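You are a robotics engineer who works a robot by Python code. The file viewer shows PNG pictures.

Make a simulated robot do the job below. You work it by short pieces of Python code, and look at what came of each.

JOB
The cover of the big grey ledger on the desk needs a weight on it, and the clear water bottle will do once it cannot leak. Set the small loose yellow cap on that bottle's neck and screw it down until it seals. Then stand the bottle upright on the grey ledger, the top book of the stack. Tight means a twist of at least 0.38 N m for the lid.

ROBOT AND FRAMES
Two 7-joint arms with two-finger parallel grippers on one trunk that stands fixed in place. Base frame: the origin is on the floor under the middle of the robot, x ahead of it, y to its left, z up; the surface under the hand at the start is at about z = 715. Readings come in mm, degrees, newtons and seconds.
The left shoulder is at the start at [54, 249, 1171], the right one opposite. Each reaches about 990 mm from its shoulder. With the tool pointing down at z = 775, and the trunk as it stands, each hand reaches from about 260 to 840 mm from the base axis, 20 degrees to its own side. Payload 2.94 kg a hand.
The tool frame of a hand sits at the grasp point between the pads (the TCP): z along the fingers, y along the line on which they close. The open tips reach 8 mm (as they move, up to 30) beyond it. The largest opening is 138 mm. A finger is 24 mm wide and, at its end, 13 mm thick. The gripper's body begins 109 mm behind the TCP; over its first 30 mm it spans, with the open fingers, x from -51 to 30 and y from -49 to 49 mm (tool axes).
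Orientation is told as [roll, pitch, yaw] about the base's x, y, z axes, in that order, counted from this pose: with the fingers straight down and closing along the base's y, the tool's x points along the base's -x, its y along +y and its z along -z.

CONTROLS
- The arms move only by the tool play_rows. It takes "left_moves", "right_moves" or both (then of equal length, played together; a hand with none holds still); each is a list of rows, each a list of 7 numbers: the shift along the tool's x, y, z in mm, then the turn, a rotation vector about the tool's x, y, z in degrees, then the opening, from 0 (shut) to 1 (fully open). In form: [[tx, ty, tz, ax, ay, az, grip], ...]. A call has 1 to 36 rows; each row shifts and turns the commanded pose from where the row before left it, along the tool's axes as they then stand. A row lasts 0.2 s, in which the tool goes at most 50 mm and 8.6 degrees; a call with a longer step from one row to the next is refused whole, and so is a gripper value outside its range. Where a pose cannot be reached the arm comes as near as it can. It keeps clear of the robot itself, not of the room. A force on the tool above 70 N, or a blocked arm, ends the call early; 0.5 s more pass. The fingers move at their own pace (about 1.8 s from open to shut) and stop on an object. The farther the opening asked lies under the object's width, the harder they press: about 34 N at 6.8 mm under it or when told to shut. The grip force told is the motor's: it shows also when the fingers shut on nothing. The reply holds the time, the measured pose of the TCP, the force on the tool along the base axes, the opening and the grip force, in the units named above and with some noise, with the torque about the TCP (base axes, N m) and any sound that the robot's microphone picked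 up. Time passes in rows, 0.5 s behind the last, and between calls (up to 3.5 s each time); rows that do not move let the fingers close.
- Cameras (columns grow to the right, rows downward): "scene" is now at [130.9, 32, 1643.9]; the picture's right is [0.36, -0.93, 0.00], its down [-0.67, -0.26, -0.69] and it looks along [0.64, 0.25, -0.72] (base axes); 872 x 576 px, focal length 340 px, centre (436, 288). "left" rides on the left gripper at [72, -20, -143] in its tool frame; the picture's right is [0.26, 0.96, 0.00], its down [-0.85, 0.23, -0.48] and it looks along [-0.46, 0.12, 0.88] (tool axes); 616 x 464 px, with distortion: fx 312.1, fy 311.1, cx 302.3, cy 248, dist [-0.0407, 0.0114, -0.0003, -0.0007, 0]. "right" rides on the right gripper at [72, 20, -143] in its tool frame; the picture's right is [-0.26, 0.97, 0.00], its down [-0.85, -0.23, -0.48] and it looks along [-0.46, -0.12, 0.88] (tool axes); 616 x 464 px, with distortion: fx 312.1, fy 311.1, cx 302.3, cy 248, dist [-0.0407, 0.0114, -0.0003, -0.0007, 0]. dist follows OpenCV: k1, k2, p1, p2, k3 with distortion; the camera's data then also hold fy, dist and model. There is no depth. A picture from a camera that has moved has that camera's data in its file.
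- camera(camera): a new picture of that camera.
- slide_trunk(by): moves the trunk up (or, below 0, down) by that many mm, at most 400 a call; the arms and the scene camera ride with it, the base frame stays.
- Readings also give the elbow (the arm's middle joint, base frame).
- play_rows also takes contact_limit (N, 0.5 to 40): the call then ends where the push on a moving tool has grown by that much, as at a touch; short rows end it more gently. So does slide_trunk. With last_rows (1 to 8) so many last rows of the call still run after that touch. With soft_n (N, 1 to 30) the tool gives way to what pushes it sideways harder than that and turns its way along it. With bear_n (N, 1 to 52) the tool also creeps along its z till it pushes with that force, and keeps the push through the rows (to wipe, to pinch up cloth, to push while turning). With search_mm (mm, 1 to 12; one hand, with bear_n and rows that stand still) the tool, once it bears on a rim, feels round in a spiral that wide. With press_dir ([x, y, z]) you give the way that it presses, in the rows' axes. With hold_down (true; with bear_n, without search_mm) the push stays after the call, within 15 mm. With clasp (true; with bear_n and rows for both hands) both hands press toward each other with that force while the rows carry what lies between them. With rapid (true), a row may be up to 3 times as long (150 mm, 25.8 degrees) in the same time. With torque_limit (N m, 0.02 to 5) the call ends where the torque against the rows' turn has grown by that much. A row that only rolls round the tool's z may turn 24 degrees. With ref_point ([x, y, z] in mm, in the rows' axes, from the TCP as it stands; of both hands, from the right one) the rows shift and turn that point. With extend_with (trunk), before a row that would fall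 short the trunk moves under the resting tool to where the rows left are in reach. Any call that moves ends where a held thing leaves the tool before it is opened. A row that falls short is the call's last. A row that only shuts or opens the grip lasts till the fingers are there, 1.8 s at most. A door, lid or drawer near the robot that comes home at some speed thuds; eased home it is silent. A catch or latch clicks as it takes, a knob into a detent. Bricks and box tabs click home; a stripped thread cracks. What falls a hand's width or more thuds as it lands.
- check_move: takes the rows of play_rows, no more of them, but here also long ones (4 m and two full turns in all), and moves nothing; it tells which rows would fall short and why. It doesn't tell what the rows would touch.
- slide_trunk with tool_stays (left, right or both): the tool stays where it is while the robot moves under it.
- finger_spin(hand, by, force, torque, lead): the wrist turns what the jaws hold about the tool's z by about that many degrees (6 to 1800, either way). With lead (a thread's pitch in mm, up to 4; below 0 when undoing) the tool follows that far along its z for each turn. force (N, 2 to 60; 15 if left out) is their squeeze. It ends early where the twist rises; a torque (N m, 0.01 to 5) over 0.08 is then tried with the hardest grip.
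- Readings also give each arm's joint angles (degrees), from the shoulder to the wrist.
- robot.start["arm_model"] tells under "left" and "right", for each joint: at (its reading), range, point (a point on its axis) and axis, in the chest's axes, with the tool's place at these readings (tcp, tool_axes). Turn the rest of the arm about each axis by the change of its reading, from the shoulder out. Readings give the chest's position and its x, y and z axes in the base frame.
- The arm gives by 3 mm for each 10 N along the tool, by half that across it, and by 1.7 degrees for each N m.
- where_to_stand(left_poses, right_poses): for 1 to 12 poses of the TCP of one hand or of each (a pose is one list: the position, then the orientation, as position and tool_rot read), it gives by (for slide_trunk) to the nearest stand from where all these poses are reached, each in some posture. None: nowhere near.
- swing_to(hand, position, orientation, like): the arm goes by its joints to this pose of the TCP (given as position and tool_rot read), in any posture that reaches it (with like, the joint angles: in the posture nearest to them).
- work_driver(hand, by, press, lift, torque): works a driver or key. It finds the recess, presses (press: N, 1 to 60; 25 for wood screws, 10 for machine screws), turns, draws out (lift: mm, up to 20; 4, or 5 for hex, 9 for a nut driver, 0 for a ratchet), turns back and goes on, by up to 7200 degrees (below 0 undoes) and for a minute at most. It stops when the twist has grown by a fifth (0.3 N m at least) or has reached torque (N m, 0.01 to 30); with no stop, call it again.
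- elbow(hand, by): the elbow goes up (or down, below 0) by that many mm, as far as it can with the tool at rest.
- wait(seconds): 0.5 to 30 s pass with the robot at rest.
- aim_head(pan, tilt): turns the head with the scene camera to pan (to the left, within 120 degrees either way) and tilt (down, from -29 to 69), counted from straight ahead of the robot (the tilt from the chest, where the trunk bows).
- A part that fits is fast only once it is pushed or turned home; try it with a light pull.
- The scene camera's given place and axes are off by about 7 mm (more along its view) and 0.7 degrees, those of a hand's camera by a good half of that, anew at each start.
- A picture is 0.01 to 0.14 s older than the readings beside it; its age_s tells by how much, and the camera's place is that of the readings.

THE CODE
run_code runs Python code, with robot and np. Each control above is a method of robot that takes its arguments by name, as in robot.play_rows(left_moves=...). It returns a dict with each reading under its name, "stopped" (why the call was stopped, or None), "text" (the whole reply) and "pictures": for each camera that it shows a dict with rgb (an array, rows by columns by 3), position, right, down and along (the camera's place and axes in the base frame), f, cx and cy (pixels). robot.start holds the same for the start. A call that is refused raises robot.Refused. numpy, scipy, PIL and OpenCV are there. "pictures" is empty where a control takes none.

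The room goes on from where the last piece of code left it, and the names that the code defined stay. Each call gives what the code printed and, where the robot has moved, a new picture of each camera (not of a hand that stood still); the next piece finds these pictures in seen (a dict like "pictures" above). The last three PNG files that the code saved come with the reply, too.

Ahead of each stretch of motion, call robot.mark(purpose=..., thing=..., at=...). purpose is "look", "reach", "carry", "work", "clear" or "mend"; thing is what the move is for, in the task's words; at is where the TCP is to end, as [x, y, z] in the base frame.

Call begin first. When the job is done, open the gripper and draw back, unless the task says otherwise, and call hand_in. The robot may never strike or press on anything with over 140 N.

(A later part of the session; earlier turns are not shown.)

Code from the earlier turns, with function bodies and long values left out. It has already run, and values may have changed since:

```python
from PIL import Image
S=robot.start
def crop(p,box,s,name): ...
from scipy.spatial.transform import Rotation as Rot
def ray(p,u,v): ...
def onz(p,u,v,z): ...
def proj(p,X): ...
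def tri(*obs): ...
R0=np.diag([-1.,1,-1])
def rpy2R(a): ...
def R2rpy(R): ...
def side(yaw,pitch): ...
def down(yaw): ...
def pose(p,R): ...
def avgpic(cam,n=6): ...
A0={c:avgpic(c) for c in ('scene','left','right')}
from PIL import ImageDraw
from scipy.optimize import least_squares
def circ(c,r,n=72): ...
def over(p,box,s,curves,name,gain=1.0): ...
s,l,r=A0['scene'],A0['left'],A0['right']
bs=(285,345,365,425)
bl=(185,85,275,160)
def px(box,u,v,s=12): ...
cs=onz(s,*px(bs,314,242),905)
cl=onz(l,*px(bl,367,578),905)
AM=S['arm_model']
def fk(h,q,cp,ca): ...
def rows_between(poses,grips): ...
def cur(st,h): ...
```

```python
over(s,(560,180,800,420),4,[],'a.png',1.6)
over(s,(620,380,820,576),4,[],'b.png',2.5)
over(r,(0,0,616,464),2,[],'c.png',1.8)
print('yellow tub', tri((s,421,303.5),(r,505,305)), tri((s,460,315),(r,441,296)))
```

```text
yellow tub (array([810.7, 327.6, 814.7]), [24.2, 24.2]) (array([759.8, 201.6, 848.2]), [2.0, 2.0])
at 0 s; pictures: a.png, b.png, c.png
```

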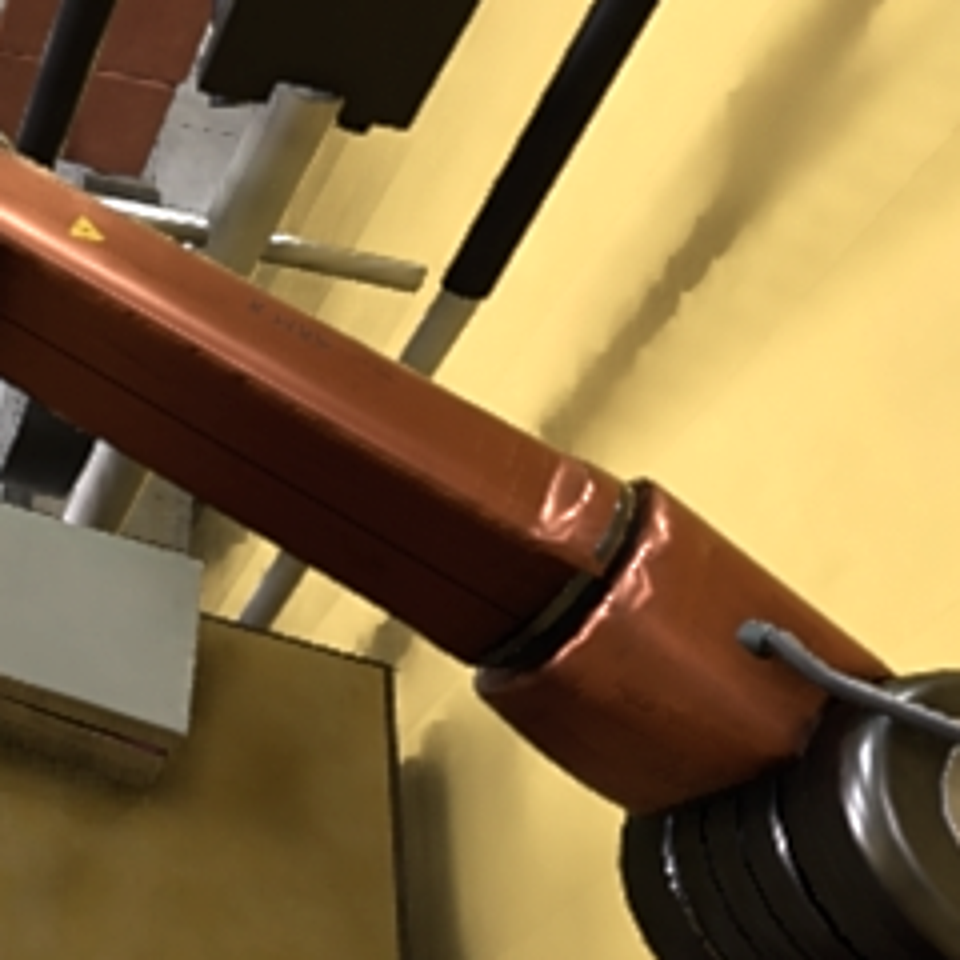

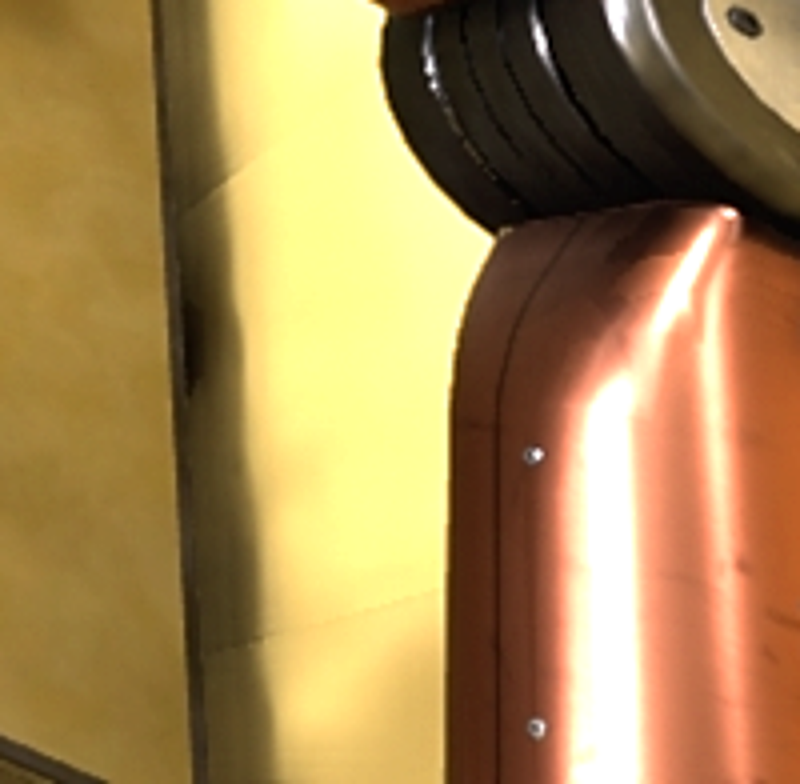

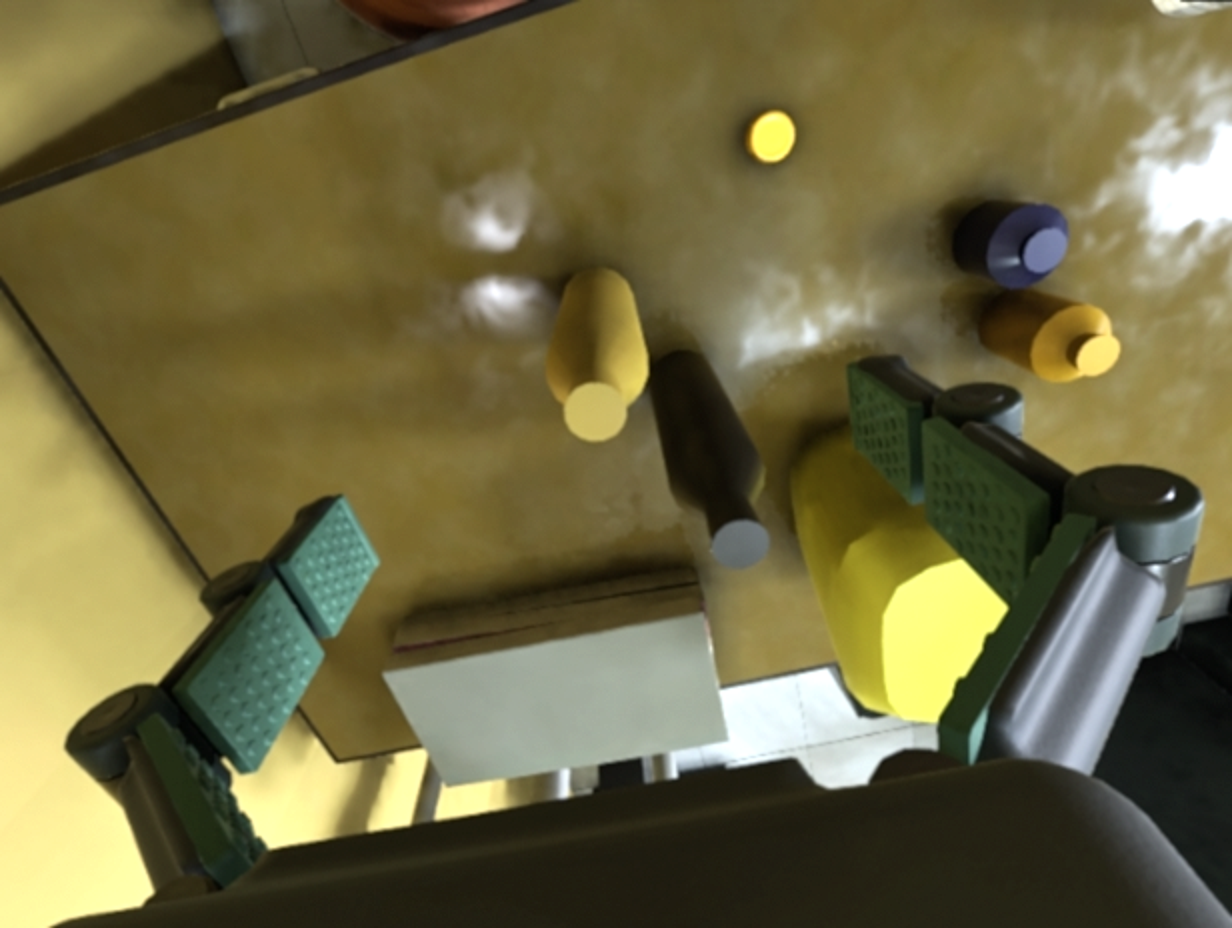

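```python
print(onz(r,106,2,0),onz(r,122,41,0),onz(s,608,315,0))
CP=np.array(S['chest position']);CA=S['chest axes']
def ik(h,p,R,q0,cp=None,ca=None,w=0.02):
    cp=CP if cp is None else cp; ca=CA if ca is None else ca
    rg=np.array(AM[h]['range']); q0=np.clip(q0,rg[:,0]+.01,rg[:,1]-.01)
    def f(q):
        P,Rq=fk(h,q,cp,ca)
        return np.r_[P[-1]-p,5*Rot.from_matrix(Rq@R.T).as_rotvec(degrees=True),w*(q-q0)]
    o=least_squares(f,q0,bounds=(rg[:,0],rg[:,1])); return o.x,np.linalg.norm(o.fun[:6])
from scipy.interpolate import CubicSpline, PchipInterpolator
from scipy.spatial.transform import Slerp
def bez(P,t):
    P=[np.array(x,float) for x in P]
    while len(P)>1: P=[(1-t)*a+t*b for a,b in zip(P[:-1],P[1:])]
    return P[0]
def slerp(Ra,Rb,t): return Ra@Rot.from_rotvec(Rot.from_matrix(Ra.T@Rb).as_rotvec()*t).as_matrix()
def sim(h,poses,q,every=2,cp=None,ca=None):
    q=np.array(q,float)
    for i,(p,R) in enumerate(poses):
        q,e=ik(h,p,R,q,cp,ca); P,_=fk(h,q,CP if cp is None else cp,CA if ca is None else ca)
        if i%every==0 or i==len(poses)-1: print(i,np.round(p),q.round(),'el',P[3].round(),'wr',P[5].round(),round(e,1))
    return q
np.set_printoptions(suppress=True,linewidth=200)
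p0,Ra=cur(S,'left')
ql=sim('left',[(bez([p0,[440,300,1080],[450,193,950],[450,193,790]],t),Ra) for t in np.linspace(0,1,11)],S['left_joint angles'])
ql=sim('left',[(bez([[450,193,725],[450,193,950],[430,350,1000],[421,475,960]],t),down(110*t)) for t in np.linspace(0,1,11)],ql)
p0,Ra=cur(S,'right'); Rr=side(72,15); g=np.array([421,475,800.])
qr=sim('right',[(bez([p0,[400,100,1050],g-200*Rr[:,2],g],t),slerp(Ra,Rr,min(1,t*1.4))) for t in np.linspace(0,1,21)],S['right_joint angles'])
qr=sim('right',[(bez([g,g+[0,0,450],[850,250,1250],[870,-85,1250],[870,-85,865]],t),side(72-62*t,15)) for t in np.linspace(0,1,21)],qr)
```

```text
[  51.61915424 -460.51362667    0.        ] [ 159.57754786 -465.39321686    0.        ] [ 1.76984217e+03 -4.76282039e+02 -2.27373675e-13]
0 [ 420.  576. 1133.] [   6.   99.   27.  106.  108. -113.   24.] el [  94.  616. 1245.] wr [ 420.  576. 1390.] 0.0
2 [ 431.  430. 1092.] [  36.   93.   -1.  126.  112. -109.   49.] el [ 148.  612. 1223.] wr [ 430.  430. 1349.] 0.0
4 [ 439.  322. 1035.] [  49.   78.  -16.  135.  105. -111.   69.] el [ 233.  585. 1160.] wr [ 439.  322. 1292.] 0.0
6 [445. 248. 965.] [  51.   65.  -29.  139.   93. -110.   78.] el [ 284.  546. 1101.] wr [ 445.  248. 1222.] 0.0
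8 [449. 206. 882.] [  47.   57.  -40.  137.   77. -107.   80.] el [ 295.  517. 1045.] wr [ 448.  206. 1139.] 0.0
10 [450. 193. 790.] [  41.   53.  -50.  132.   62. -100.   76.] el [277. 503. 998.] wr [ 450.  193. 1047.] 0.0
0 [450. 193. 725.] [ 37.  50. -55. 126.  54. -95.  73.] el [261. 497. 973.] wr [450. 193. 982.] 0.0
2 [448. 210. 840.] [  42.   55.  -42.  136.   69. -106.   98.] el [ 276.  514. 1013.] wr [ 448.  210. 1097.] 0.0
4 [442. 256. 916.] [  43.   63.  -29.  139.   84. -110.  119.] el [ 264.  546. 1059.] wr [ 442.  256. 1173.] 0.0
6 [435. 322. 959.] [  38.   73.  -17.  139.   93. -109.  133.] el [ 218.  584. 1104.] wr [ 435.  322. 1216.] 0.0
8 [427. 398. 973.] [  25.   82.   -4.  135.   96. -105.  142.] el [ 154.  611. 1138.] wr [ 428.  398. 1230.] 0.0
10 [421. 475. 960.] [   8.   84.   10.  129.   92. -103.  151.] el [ 103.  620. 1137.] wr [ 421.  475. 1217.] 0.0
0 [ 507.   60. 1070.] [ 102.   32.  -67.   83.  -81.   99. -107.] el [ 443. -277. 1268.] wr [ 507.   60. 1327.] 0.0
2 [ 477.   76. 1059.] [ 96.  34. -64.  88. -76.  92. -92.] el [ 444. -304. 1236.] wr [ 503.   30. 1311.] 0.0
4 [ 451.  101. 1039.] [ 89.  36. -61.  94. -75.  82. -78.] el [ 441. -329. 1195.] wr [ 492.    6. 1275.] 0.0
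6 [ 430.  132. 1013.] [ 81.  36. -60. 100. -79.  69. -64.] el [ 434. -347. 1147.] wr [ 472.  -10. 1223.] 0.0
8 [413. 170. 981.] [ 73.  35. -61. 105. -87.  55. -49.] el [ 422. -353. 1094.] wr [ 443.  -13. 1159.] 0.0
10 [401. 214. 947.] [  65.   31.  -62.  108. -102.   44.  -31.] el [ 403. -344. 1033.] wr [ 407.   -1. 1088.] 0.0
12 [395. 261. 912.] [  52.   22.  -58.  108. -125.   39.  -13.] el [ 355. -312.  943.] wr [ 366.   28. 1017.] 0.0
14 [393. 312. 877.] [  35.    9.  -54.  103. -146.   35.   -4.] el [ 265. -257.  856.] wr [323.  75. 948.] 0.0
16 [397. 365. 846.] [  35.    1.  -56.   92. -150.   29.   -4.] el [ 252. -209.  851.] wr [320. 129. 913.] 0.0
18 [406. 420. 820.] [  39.   -5.  -58.   78. -150.   22.   -4.] el [ 262. -159.  867.] wr [329. 184. 886.] 0.0
20 [421. 475. 800.] [  47.  -13.  -61.   60. -147.   13.   -3.] el [ 281. -103.  902.] wr [344. 239. 867.] 0.0
0 [421. 475. 800.] [  47.  -13.  -61.   60. -147.   13.   -3.] el [ 281. -103.  902.] wr [344. 239. 867.] 0.0
2 [444. 462. 955.] [  45.  -17.  -45.   82. -163.   41.    3.] el [270. -87. 902.] wr [ 342.  236. 1021.] 0.0
4 [ 499.  425. 1065.] [  58.  -14.  -38.   89. -163.   54.   13.] el [329. -90. 955.] wr [ 374.  211. 1132.] 0.0
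6 [ 572.  369. 1139.] [  65.  -10.  -28.   90. -161.   62.   13.] el [ 366. -105.  993.] wr [ 424.  169. 1205.] 0.0
8 [ 650.  297. 1182.] [  69.   -3.  -20.   88. -157.   64.   11.] el [ 395. -137. 1020.] wr [ 481.  115. 1248.] 0.0
10 [ 722.  216. 1198.] [  70.    3.  -15.   86. -154.   64.    8.] el [ 411. -178. 1031.] wr [ 535.   53. 1264.] 0.0
12 [ 783.  131. 1189.] [  68.    9.  -11.   84. -153.   62.    5.] el [ 415. -220. 1027.] wr [ 579.  -11. 1255.] 0.0
14 [ 827.   51. 1154.] [  63.   14.   -9.   83. -153.   58.    4.] el [ 406. -259. 1008.] wr [ 609.  -68. 1220.] 0.0
16 [ 855.  -18. 1092.] [  56.   16.   -8.   82. -156.   53.    4.] el [ 383. -288.  974.] wr [ 625. -113. 1158.] 0.0
18 [867. -67. 997.] [  48.   15.   -7.   80. -162.   44.    6.] el [ 347. -298.  930.] wr [ 629. -136. 1064.] 0.0
20 [870. -85. 865.] [  43.  -19.   37.   69. -160.   28.  -54.] el [ 277. -112.  895.] wr [ 626. -128.  932.] 0.0
at 0 s; pictures: none, as the robot has not moved
```

```python
def ease(n,a=0.25):
    t=(np.arange(n*20)+.5)/(n*20); v=np.minimum(1,np.minimum(t,1-t)/a); v=np.sin(v*np.pi/2)
    c=np.r_[0,np.cumsum(v)]; return (c/c[-1])[::20]
def arcpath(P,ss):
    T=np.linspace(0,1,400); X=np.array([bez(P,t) for t in T]); L=np.r_[0,np.cumsum(np.linalg.norm(np.diff(X,axis=0),axis=1))]
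    return [bez(P,np.interp(x*L[-1],L,T)) for x in ss]
def lim(rows):
    a=np.array(rows); return np.linalg.norm(a[:,:3],axis=1).max().round(1),np.linalg.norm(a[:,3:6],axis=1).max().round(1)
n=20; ss=ease(n)
pl,Rl=cur(S,'left'); pr,Rr0=cur(S,'right')
LP=[(p,slerp(Rl,down(45),t)) for p,t in zip(arcpath([pl,[425,330,1080],[448,215,880],[450,193,800]],ss),ss)]
RP=[(pr+(np.array([470,15,1075])-pr)*t,slerp(Rr0,down(-100),t)) for t in np.r_[ease(16),[1]*4]]
lr=rows_between(LP,[1+(52/138-1)*min(1,t*1.2) for t in ss[1:]]); rr=rows_between(RP,[1+(112/138-1)*min(1,t*2) for t in ss[1:]])
print(lim(lr),lim(rr)); print(np.array([p for p,_ in LP]).round())
c=robot.check_move(left_moves=lr,right_moves=rr); print(c['text'])
if 'every row' in c['text']:
    robot.mark(purpose='reach',thing='small loose yellow cap',at=[450,193,800])
    st=robot.play_rows(left_moves=lr,right_moves=rr); print(st['text'])
    cmd={'left':LP[-1],'right':RP[-1]}
```

```text
(np.float64(32.5), np.float64(2.8)) (np.float64(4.4), np.float64(7.6))
[[ 420.  576. 1133.]
 [ 420.  571. 1132.]
 [ 420.  557. 1128.]
 [ 421.  535. 1122.]
 [ 422.  508. 1113.]
 [ 423.  478. 1102.]
 [ 425.  449. 1088.]
 [ 426.  420. 1072.]
 [ 428.  393. 1055.]
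 [ 430.  366. 1036.]
 [ 432.  341. 1016.]
 [ 434.  317.  994.]
 [ 437.  295.  971.]
 [ 439.  274.  946.]
 [ 442.  254.  920.]
 [ 444.  236.  893.]
 [ 446.  220.  866.]
 [ 448.  208.  840.]
 [ 449.  199.  819.]
 [ 450.  194.  805.]
 [ 450.  193.  800.]]
left hand would fall short: row 16, 17, 18, 19, 20 (row 16: joint 1, 2 at its end (1 is at the shoulder); short by 4.0 mm and 0.0 degrees; another posture of the arm reaches the last pose; with extend_with the robot looks for a place from which the rows are in reach)
at 0 s; pictures: scene
```

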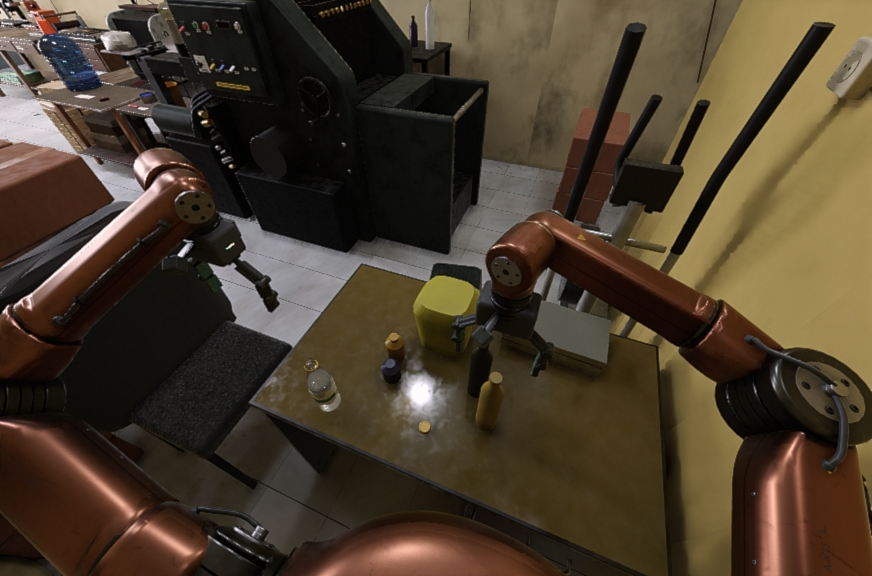

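```python
cands={'a':[pl,[500,450,1000],[460,230,900],[450,193,800]],
'b':[pl,[450,500,980],[450,230,960],[450,193,800]],
'c':[pl,[560,400,1080],[470,215,900],[450,193,800]],
'd':[pl,[600,500,1050],[480,230,900],[450,193,800]],
'e':[pl,[430,300,1130],[450,200,1000],[450,193,800]],
'f':[pl,[520,560,980],[500,280,950],[450,193,800]]}
for k,P in cands.items():
    L=[(p,slerp(Rl,down(45),t)) for p,t in zip(arcpath(P,ss),ss)]+[(np.array([450,193,745.]),down(45)),(np.array([445,230,900.]),down(70)),(np.array([430,380,985.]),down(100)),(np.array([421,475,975.]),down(115)),(np.array([421,475,945.]),down(115))]
    print(k,robot.check_move(left_moves=rows_between(L,[.4]*40))['text'])
```

```text
a left hand would fall short: row 16, 17, 18, 19, 20, 21, 22 (row 16: joint 1, 2 at its end (1 is at the shoulder); short by 7.0 mm and 1.0 degrees; another posture of the arm reaches the last pose; with extend_with the robot looks for a place from which the rows are in reach)
b left hand would fall short: row 16, 17, 18, 19, 20, 21, 22 (row 16: joint 1, 2 at its end (1 is at the shoulder); short by 5.0 mm and 0.0 degrees; another posture of the arm reaches the last pose; with extend_with the robot looks for a place from which the rows are in reach)
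c left hand would fall short: row 16, 17, 18, 19, 20, 21, 22 (row 16: joint 1, 2 at its end (1 is at the shoulder); short by 16.0 mm and 1.0 degrees; another posture of the arm reaches the last pose; with extend_with the robot looks for a place from which the rows are in reach)
d left hand would fall short: row 16, 17, 18, 19, 20, 21, 22 (row 16: joint 1, 2 at its end (1 is at the shoulder); short by 16.0 mm and 1.0 degrees; another posture of the arm reaches the last pose; with extend_with the robot looks for a place from which the rows are in reach)
e left hand would fall short: row 16, 17, 18, 19, 20, 21, 22 (row 16: joint 1, 2 at its end (1 is at the shoulder); short by 17.0 mm and 1.0 degrees; another posture of the arm reaches the last pose; with extend_with the robot looks for a place from which the rows are in reach)
f left hand would fall short: row 16, 17, 18, 19, 20, 21, 22 (row 16: joint 1, 2 at its end (1 is at the shoulder); short by 10.0 mm and 1.0 degrees; another posture of the arm reaches the last pose; with extend_with the robot looks for a place from which the rows are in reach)
at 0 s; pictures: scene
```

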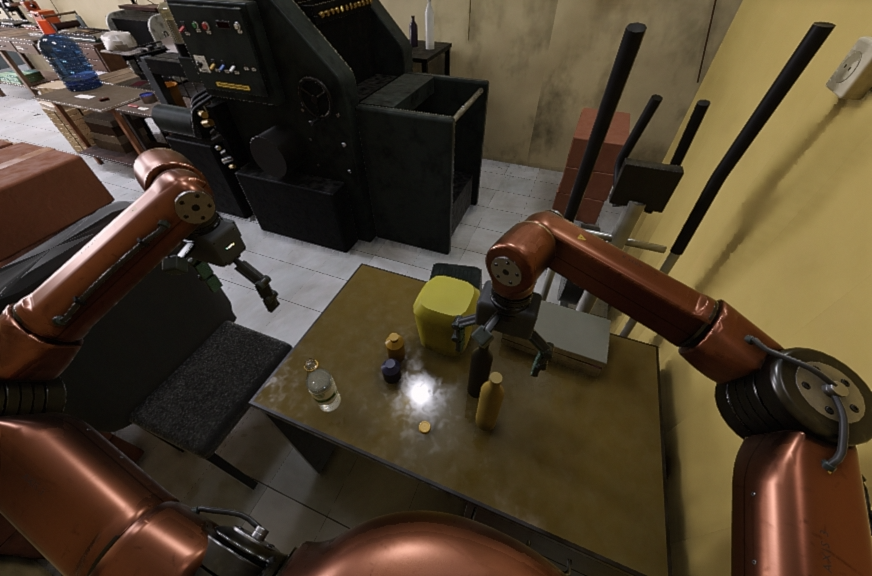

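```python
W=np.array([440,320,1000.])
q0=np.array(S['left_joint angles'])
for seed in ([55,70,-22,137,102,-110,92],[75,80,-45,135,100,-100,92],[90,80,-65,135,95,-95,92]):
    q,e=ik('left',W,down(15),seed); print(q.round(1),e.round(2))
    for t in np.linspace(0,1,6):
        P,R=fk('left',q0+(q-q0)*t,CP,CA); print('  ',P[-1].round(),R2rpy(R).round(),'el',P[3].round())
```

```text
[  45.4   77.   -18.7  136.8  100.  -108.1   82.9] 0.0
   [ 418.  576. 1134.] [ 0.  0. -0.] el [  93.  616. 1245.]
   [ 428.  541. 1096.] [-0.  1.  5.] el [ 108.  619. 1216.]
   [ 438.  495. 1062.] [-1.  1.  9.] el [ 130.  618. 1191.]
   [ 445.  440. 1035.] [-1.  1. 12.] el [ 159.  612. 1170.]
   [ 447.  381. 1015.] [-0.  1. 14.] el [ 191.  602. 1154.]
   [ 440.  320. 1000.] [ 0.  0. 15.] el [ 227.  586. 1145.]
[ 65.3  90.4 -45.6 137.7 103.7 -91.3  79.9] 0.0
   [ 418.  576. 1134.] [ 0.  0. -0.] el [  93.  616. 1245.]
   [ 440.  532. 1101.] [ 0. -0.  4.] el [ 112.  616. 1234.]
   [ 455.  481. 1071.] [-0. -1.  8.] el [ 134.  614. 1227.]
   [ 462.  425. 1044.] [-0. -1. 10.] el [ 158.  609. 1226.]
   [ 457.  370. 1021.] [-0. -1. 13.] el [ 183.  602. 1231.]
   [ 440.  320. 1000.] [ 0.  0. 15.] el [ 206.  592. 1242.]
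[ 82.6  93.7 -66.1 138.2 104.7 -84.7  78.5] 0.0
   [ 418.  576. 1134.] [ 0.  0. -0.] el [  93.  616. 1245.]
   [ 446.  527. 1100.] [ 0. -1.  4.] el [ 116.  615. 1239.]
   [ 465.  471. 1070.] [-0. -1.  6.] el [ 140.  611. 1239.]
   [ 470.  415. 1044.] [-0. -1.  9.] el [ 164.  604. 1247.]
   [ 462.  363. 1021.] [-0. -1. 12.] el [ 184.  596. 1261.]
   [ 440.  320. 1000.] [ 0. -0. 15.] el [ 200.  586. 1281.]
at 0 s; pictures: none, as the robot has not moved
```

```python
W=np.array([445,310,990.])
q,e=ik('left',W,down(15),[62,72,-36,137,100,-102,85]); print(q.round(1))
robot.mark(purpose='reach',thing='small loose yellow cap',at=[450,193,800])
st=robot.swing_to(hand='left',position=W.tolist(),orientation=[0,0,15],like=[float(x) for x in q]); print(st['text'])
A1={c:avgpic(c,4) for c in ('left',)}; st1=st
n=16; ss=ease(n)
pl,Rl=W,down(15); pr,Rr0=cur(st,'right')
LP=[(p,slerp(Rl,down(45),t)) for p,t in zip(arcpath([pl,[448,230,920],[450,195,860],[450,193,800]],ss),ss)]
RP=[(pr+(np.array([470,15,1075])-pr)*t,slerp(Rr0,down(-100),t)) for t in ss]
lr=rows_between(LP,[1+(52/138-1)*min(1,(i+1)/10) for i in range(n)]); rr=rows_between(RP,[1+(112/138-1)*min(1,(i+1)/4) for i in range(n)])
print(lim(lr),lim(rr))
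print(robot.check_move(left_moves=lr,right_moves=rr)['text'])
L=LP+[(np.array([450,193,745.]),down(45)),(np.array([445,230,900.]),down(70)),(np.array([430,380,985.]),down(100)),(np.array([421,475,975.]),down(115)),(np.array([421,475,945.]),down(115))]
print(robot.check_move(left_moves=rows_between(L,[.4]*40))['text'])
```

```text
[ 54.8  83.1 -33.4 137.1 100.3 -98.3  82.6]
time: 3.5
left_position: [444.3, 309.4, 990.5]
left_tool_rot: [0.2, -0.1, 15.0]
left_force: [0.1, -0.4, -0.4]
left_moment: [0.0, -0.01, -0.01]
left_grip_width: 138.1
left_grasp_force: 0.1
left_joint angles: [55.1, 83.2, -33.5, 137.1, 100.5, -98.5, 82.7]
left_elbow: [226.2, 589.0, 1196.3]
right_position: [506.8, 59.7, 1070.2]
right_tool_rot: [0.0, -0.1, 0.1]
right_force: [0.6, -0.1, -0.4]
right_moment: [0.0, 0.01, 0.0]
right_grip_width: 138.0
right_grasp_force: 0.1
right_joint angles: [102.3, 31.6, -67.0, 82.3, -80.3, 99.1, -106.5]
right_elbow: [441.0, -273.5, 1266.3]
trunk travel left (down, up): [-343.0, 391.0]
chest position: [32.6, 0.9, 1173.7]
chest axes: [[0.996, -0.0001, -0.0897], [0.0, 1.0, -0.0003], [0.0897, 0.0003, 0.996]]
head pan, tilt: [21.3, 46.2]
(np.float64(17.5), np.float64(2.3)) (np.float64(4.4), np.float64(7.6))
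every row is in reach
every row is in reach
at 3 s; pictures: scene, left
```

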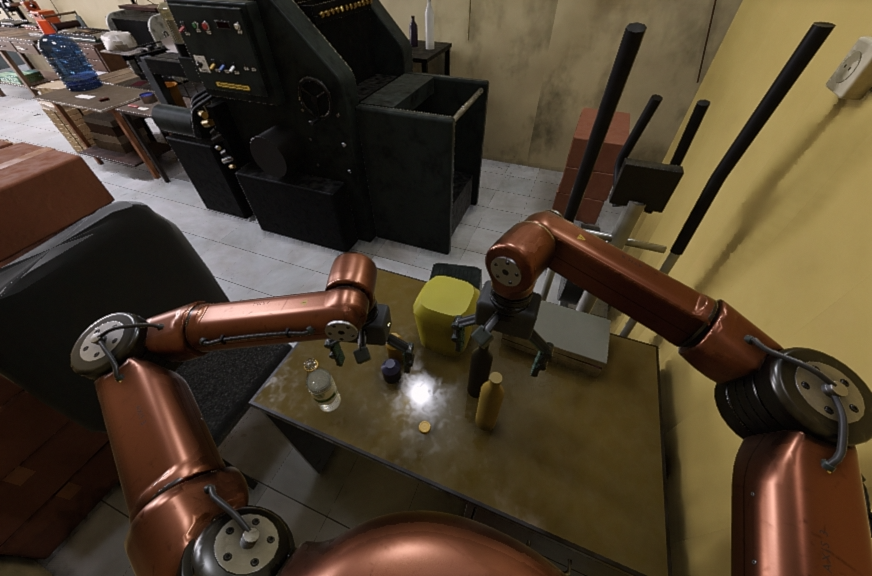

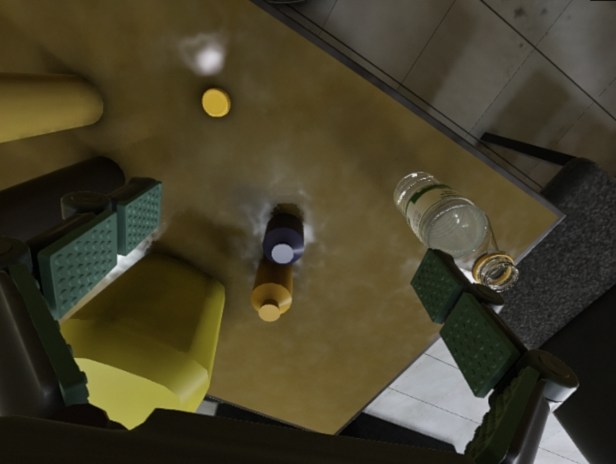

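```python
l1=A1['left']
over(l1,(190,75,245,130),14,[circ([450,193,727],16)],'a.png')
over(l1,(385,160,535,305),7,[circ([421,475,907],17.5)],'b.png')
print(tri((l1,215,102),(l,*px((35,58),352,365))),tri((l1,215,102),(l,*px((35,58),352,365)),(r,*px((355,40),378,338))))
print(tri((l1,493.5,269.5),(l,*px(bl,367,578))))
```

```text
(array([448.4, 195.9, 733.5]), [0.1, 0.1]) (array([449. , 193.7, 729. ]), [1.3, 0.7, 0.8])
(array([417.7, 477.6, 918.4]), [0.5, 0.5])
at 3 s; pictures: a.png, b.png
```

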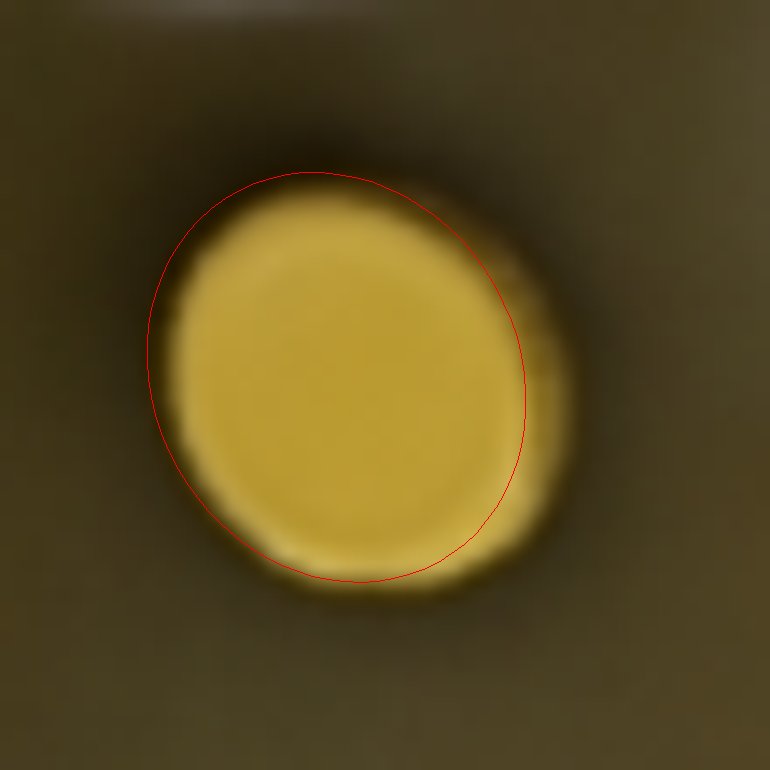

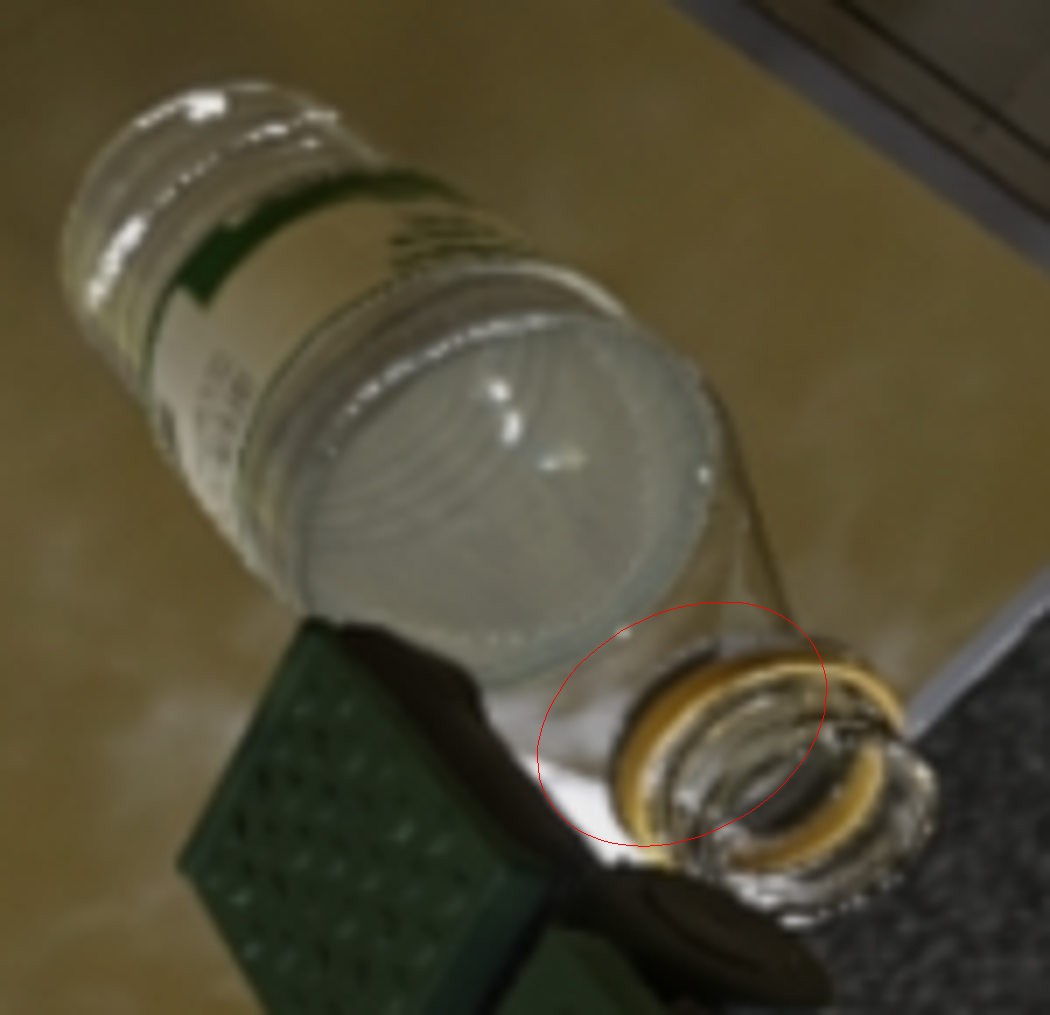

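```python
robot.mark(purpose='reach',thing='small loose yellow cap',at=[450,193,800])
st=robot.play_rows(left_moves=lr,right_moves=rr); print(st['text'])
cmd={'left':LP[-1],'right':RP[-1]}
A2={c:avgpic(c,4) for c in ('left','right','scene')}; st2=st
over(A2['left'],(150,100,450,380),4,[circ([449,194,729],15.5)],'a.png',1.5)
```

```text
time: 7.3
left_position: [451.1, 194.4, 799.2]
left_tool_rot: [0.2, 0.3, 44.9]
left_force: [0.4, 0.0, -0.5]
left_moment: [-0.05, 0.02, 0.02]
left_grip_width: 51.4
left_grasp_force: 0.0
left_joint angles: [47.5, 57.4, -55.8, 133.0, 66.8, -95.1, 124.0]
left_elbow: [294.2, 512.7, 1039.3]
right_position: [469.1, 14.5, 1076.0]
right_tool_rot: [0.1, -0.2, -99.9]
right_force: [0.7, -0.2, -0.2]
right_moment: [-0.03, 0.0, -0.03]
right_grip_width: 111.4
right_grasp_force: 0.0
right_joint angles: [104.4, 40.5, -70.8, 94.4, -74.8, 95.4, -2.8]
right_elbow: [428.3, -325.9, 1293.7]
left joints allow a turn about the tool's z of: [300.0, -50.0]
right joints allow a turn about the tool's z of: [180.0, -170.0]
trunk travel left (down, up): [-343.0, 391.0]
chest position: [32.6, 0.7, 1173.7]
chest axes: [[0.996, 0.0, -0.0898], [0.0, 1.0, -0.0002], [0.0898, 0.0002, 0.996]]
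head pan, tilt: [21.3, 46.2]
at 7 s; pictures: scene, right, left, a.png
```

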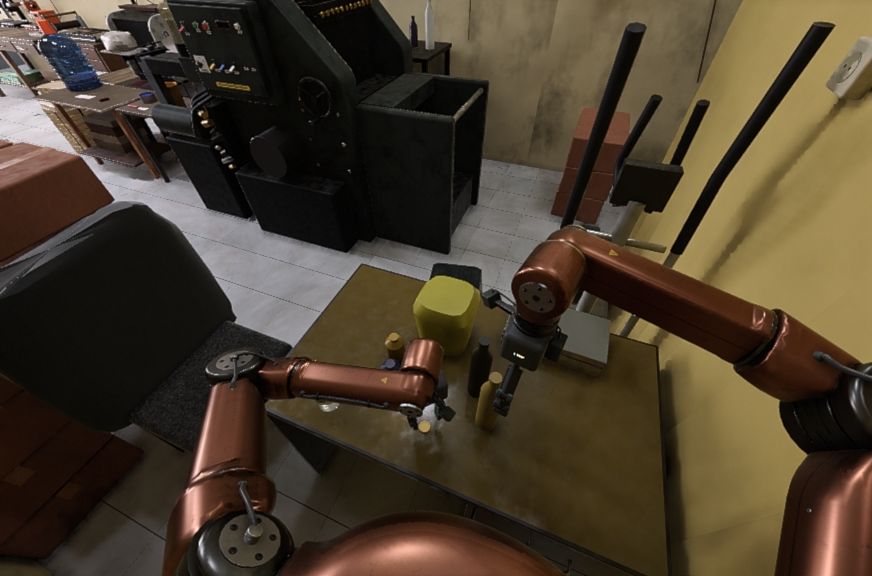

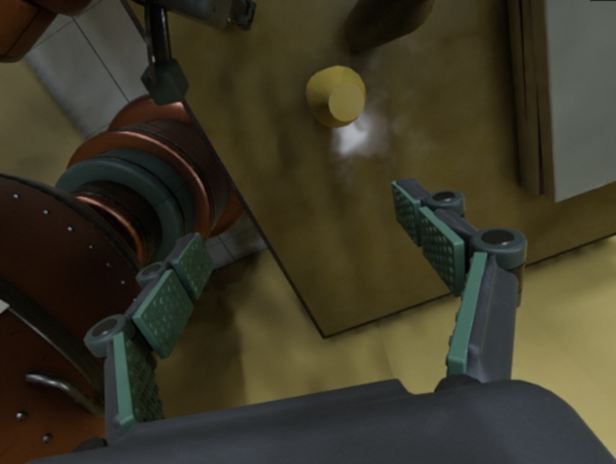

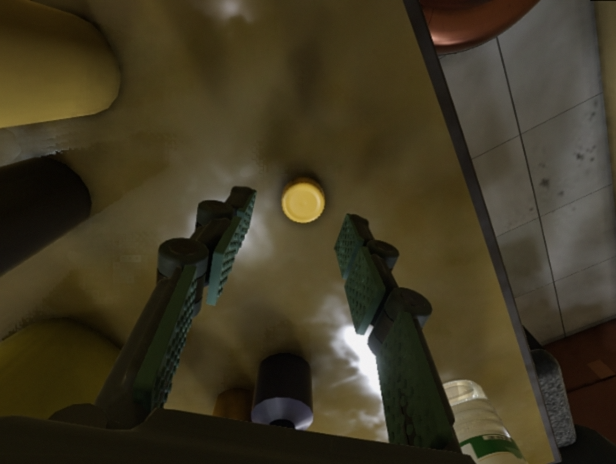

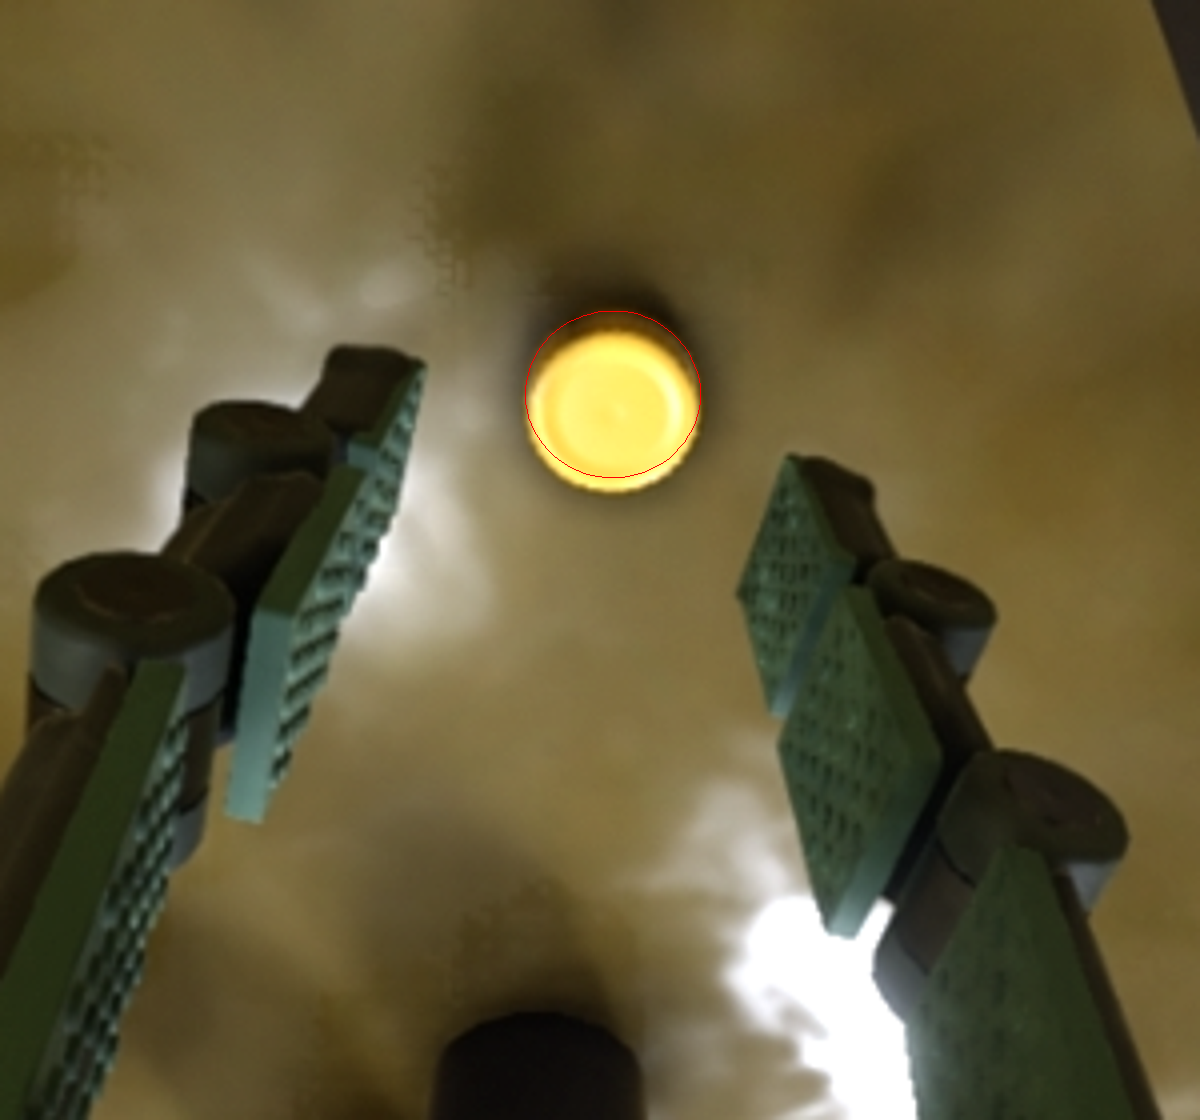

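```python
def totool(p,st,h):
    t,R=cur(st,h); q=dict(p)
    q['position']=R.T@(p['position']-t)
    for k in ('right','down','along'): q[k]=R.T@p[k]
    return q
l2=A2['left']
for p,x in ((l,S),(l1,st1),(l2,st2)):
    q=totool(p,x,'left'); print(q['position'].round(1),q['right'].round(4),q['along'].round(4))
for p,x in ((r,S),(A2['right'],st2)):
    q=totool(p,x,'right'); print(q['position'].round(1),q['right'].round(4),q['along'].round(4))
def tiles(items,name,s=10,gain=2.0):
    ims=[]
    for p,box in items:
        a=np.clip(255*(p['rgb']/255.)**(1/gain),0,255).astype(np.uint8)
        im=Image.fromarray(a).crop(box); ims.append(np.array(im.resize((im.width*s,im.height*s),Image.BICUBIC)))
    Image.fromarray(np.hstack(ims)).save(name)
tiles([(l1,(110,170,175,270)),(l1,(405,240,470,340))],'a.png')
tiles([(l2,(210,175,275,275)),(l2,(320,200,385,300))],'b.png')
```

```text
[  75.   -20.4 -140.8] [0.2647 0.9642 0.0001] [-0.4572  0.1254  0.8805]
[  71.2  -18.7 -142.1] [ 0.2607  0.9654 -0.0008] [-0.4556  0.1238  0.8815]
[  73.3  -18.3 -140.8] [0.2632 0.9647 0.003 ] [-0.4599  0.1227  0.8795]
[  71.6   19.5 -143.7] [-0.2636  0.9646  0.0013] [-0.4583 -0.1263  0.8798]
[  73.6   21.4 -143.7] [-0.2629  0.9649  0.0024] [-0.4596 -0.1274  0.879 ]
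at 7 s; pictures: a.png, b.png
```

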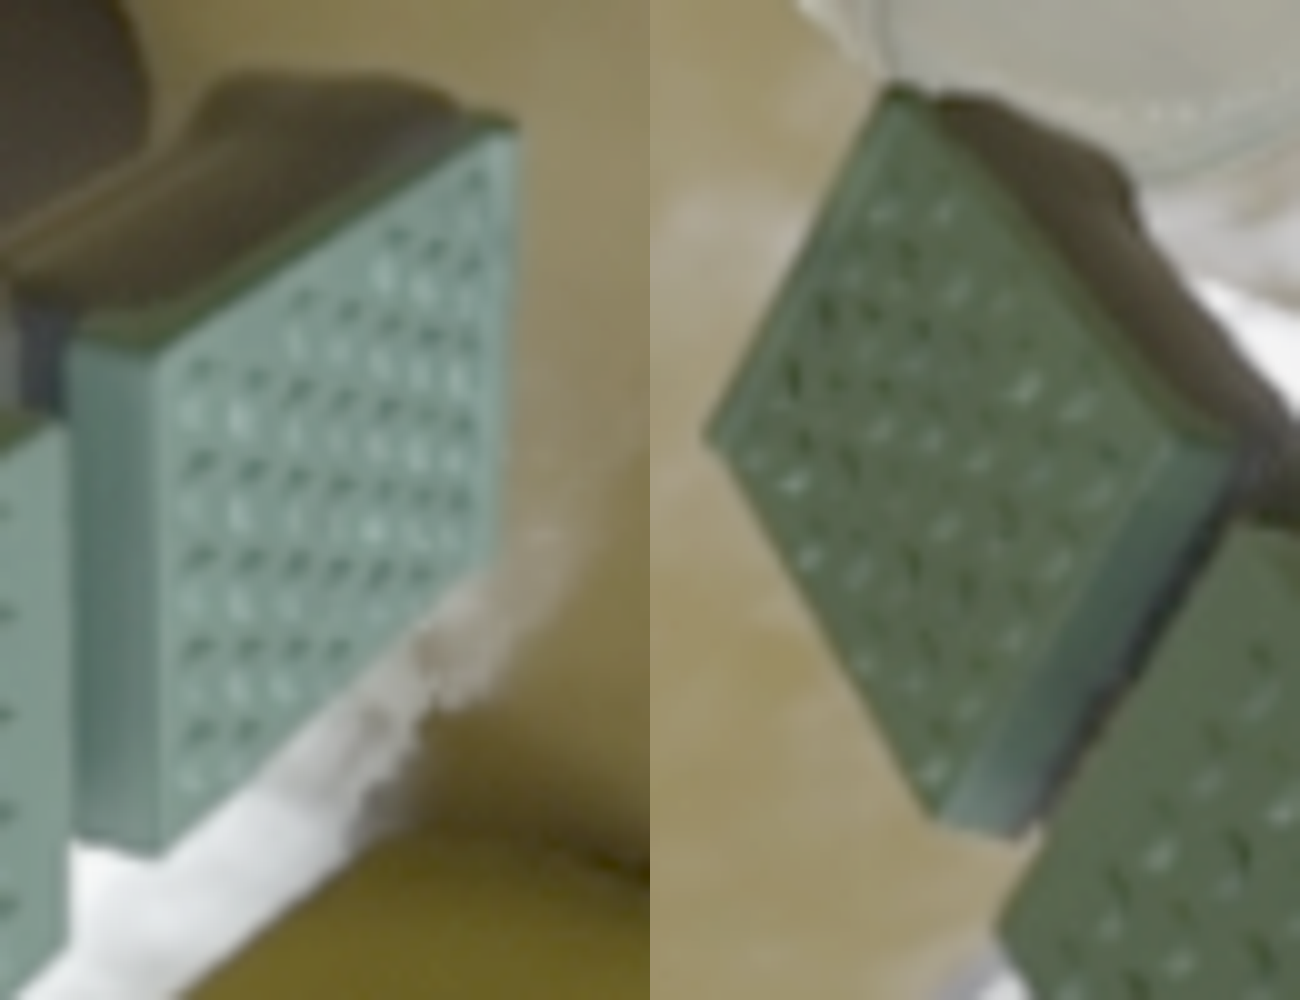

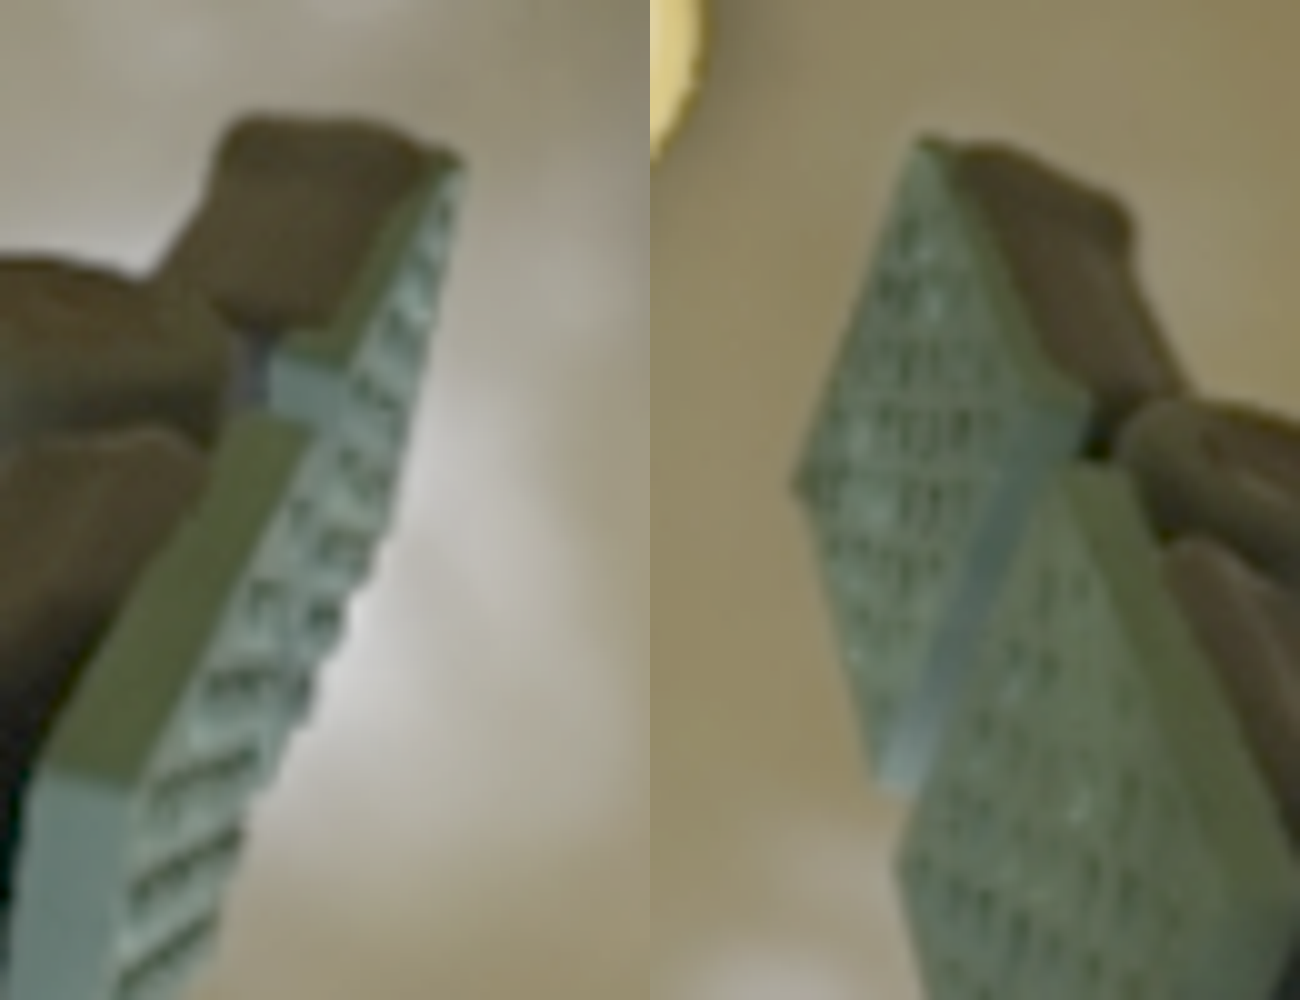

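```python
def P10(box,u,v): return np.array(px(box,u,v,10))
b1,b2,b3,b4=(110,170),(405,240),(210,175),(320,200)
# (set, side y, side x, tip?, pixel)
FO=[(0,-1,1,1,P10(b1,520,130)),(0,-1,-1,1,P10(b1,497,560)),(0,-1,1,0,P10(b1,157,352)),(0,-1,-1,0,P10(b1,160,858)),
(0,1,1,1,P10(b2,238,90)),(0,1,-1,1,P10(b2,50,437)),(0,1,1,0,P10(b2,530,432)),(0,1,-1,0,P10(b2,285,820)),
(1,-1,1,1,P10(b3,466,163)),(1,-1,1,0,P10(b3,345,372)),
(1,1,1,1,P10(b4,265,138)),(1,1,-1,1,P10(b4,138,487)),(1,1,1,0,P10(b4,380,392)),(1,1,-1,0,P10(b4,225,782))]
nomL=totool(l2,st2,'left'); nomL['position']=np.array([72.,-20,-143])
def adj(p,d):
    q=dict(p); M=np.stack([p['right'],p['down'],p['along']],1); U,_,Vt=np.linalg.svd(M); M=U@Vt
    q['position']=p['position']+M@d[:3]; M=M@Rot.from_rotvec(d[3:6],degrees=True).as_matrix()
    q['right'],q['down'],q['along']=M.T; return q
def f(x):
    c=adj(nomL,x[:6]); z0,z1,L,hw,dy0,dy1,dyb=x[6:]; res=[]
    for k,sy,sx,tip,uv in FO:
        X=[sx*hw,sy*([69.05+dy0,25.7+dy1][k]+(0 if tip else dyb)),[z0,z1][k]-(0 if tip else L)]
        res+=list((proj(c,X)[0]-uv)/0.5)
    return np.r_[res,x[:3]/3,x[3:6]/0.4,(z0-8)/0.7,(hw-12)/1,dy0/0.5,dy1/0.5,dyb/1]
o=least_squares(f,np.r_[np.zeros(6),8,27,25,12,0,0,0]); print(o.x.round(2),(o.fun[:28]*.5).round(1)); print(np.sqrt(np.diag(np.linalg.inv(o.jac.T@o.jac))).round(2))
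camL=adj(nomL,o.x[:6]); print(camL['position'],camL['along'])
over(l2,(273,170,333,230),16,[],'a.png')
```

```text
[ 3.33 -0.11  6.56  0.07  0.18  0.37  7.68 28.82 31.57 11.7   0.33  0.25  1.7 ] [ 0.1 -0.1 -0.1  0.1 -0.1  0.1 -0.3  0.1 -0.2 -0.3  0.4  0.  -0.8 -0.   0.   0.1  0.5  0.   0.3 -0.4 -0.   0.2  0.2 -0.   0.1  0.2  0.2  0.1]
[0.66 0.84 1.18 0.27 0.22 0.07 0.68 0.8  0.41 0.11 0.44 0.21 0.19]
[  69.95696433  -16.00622565 -137.16610725] [-0.45813272  0.1254942   0.87998046]
at 7 s; pictures: a.png
```

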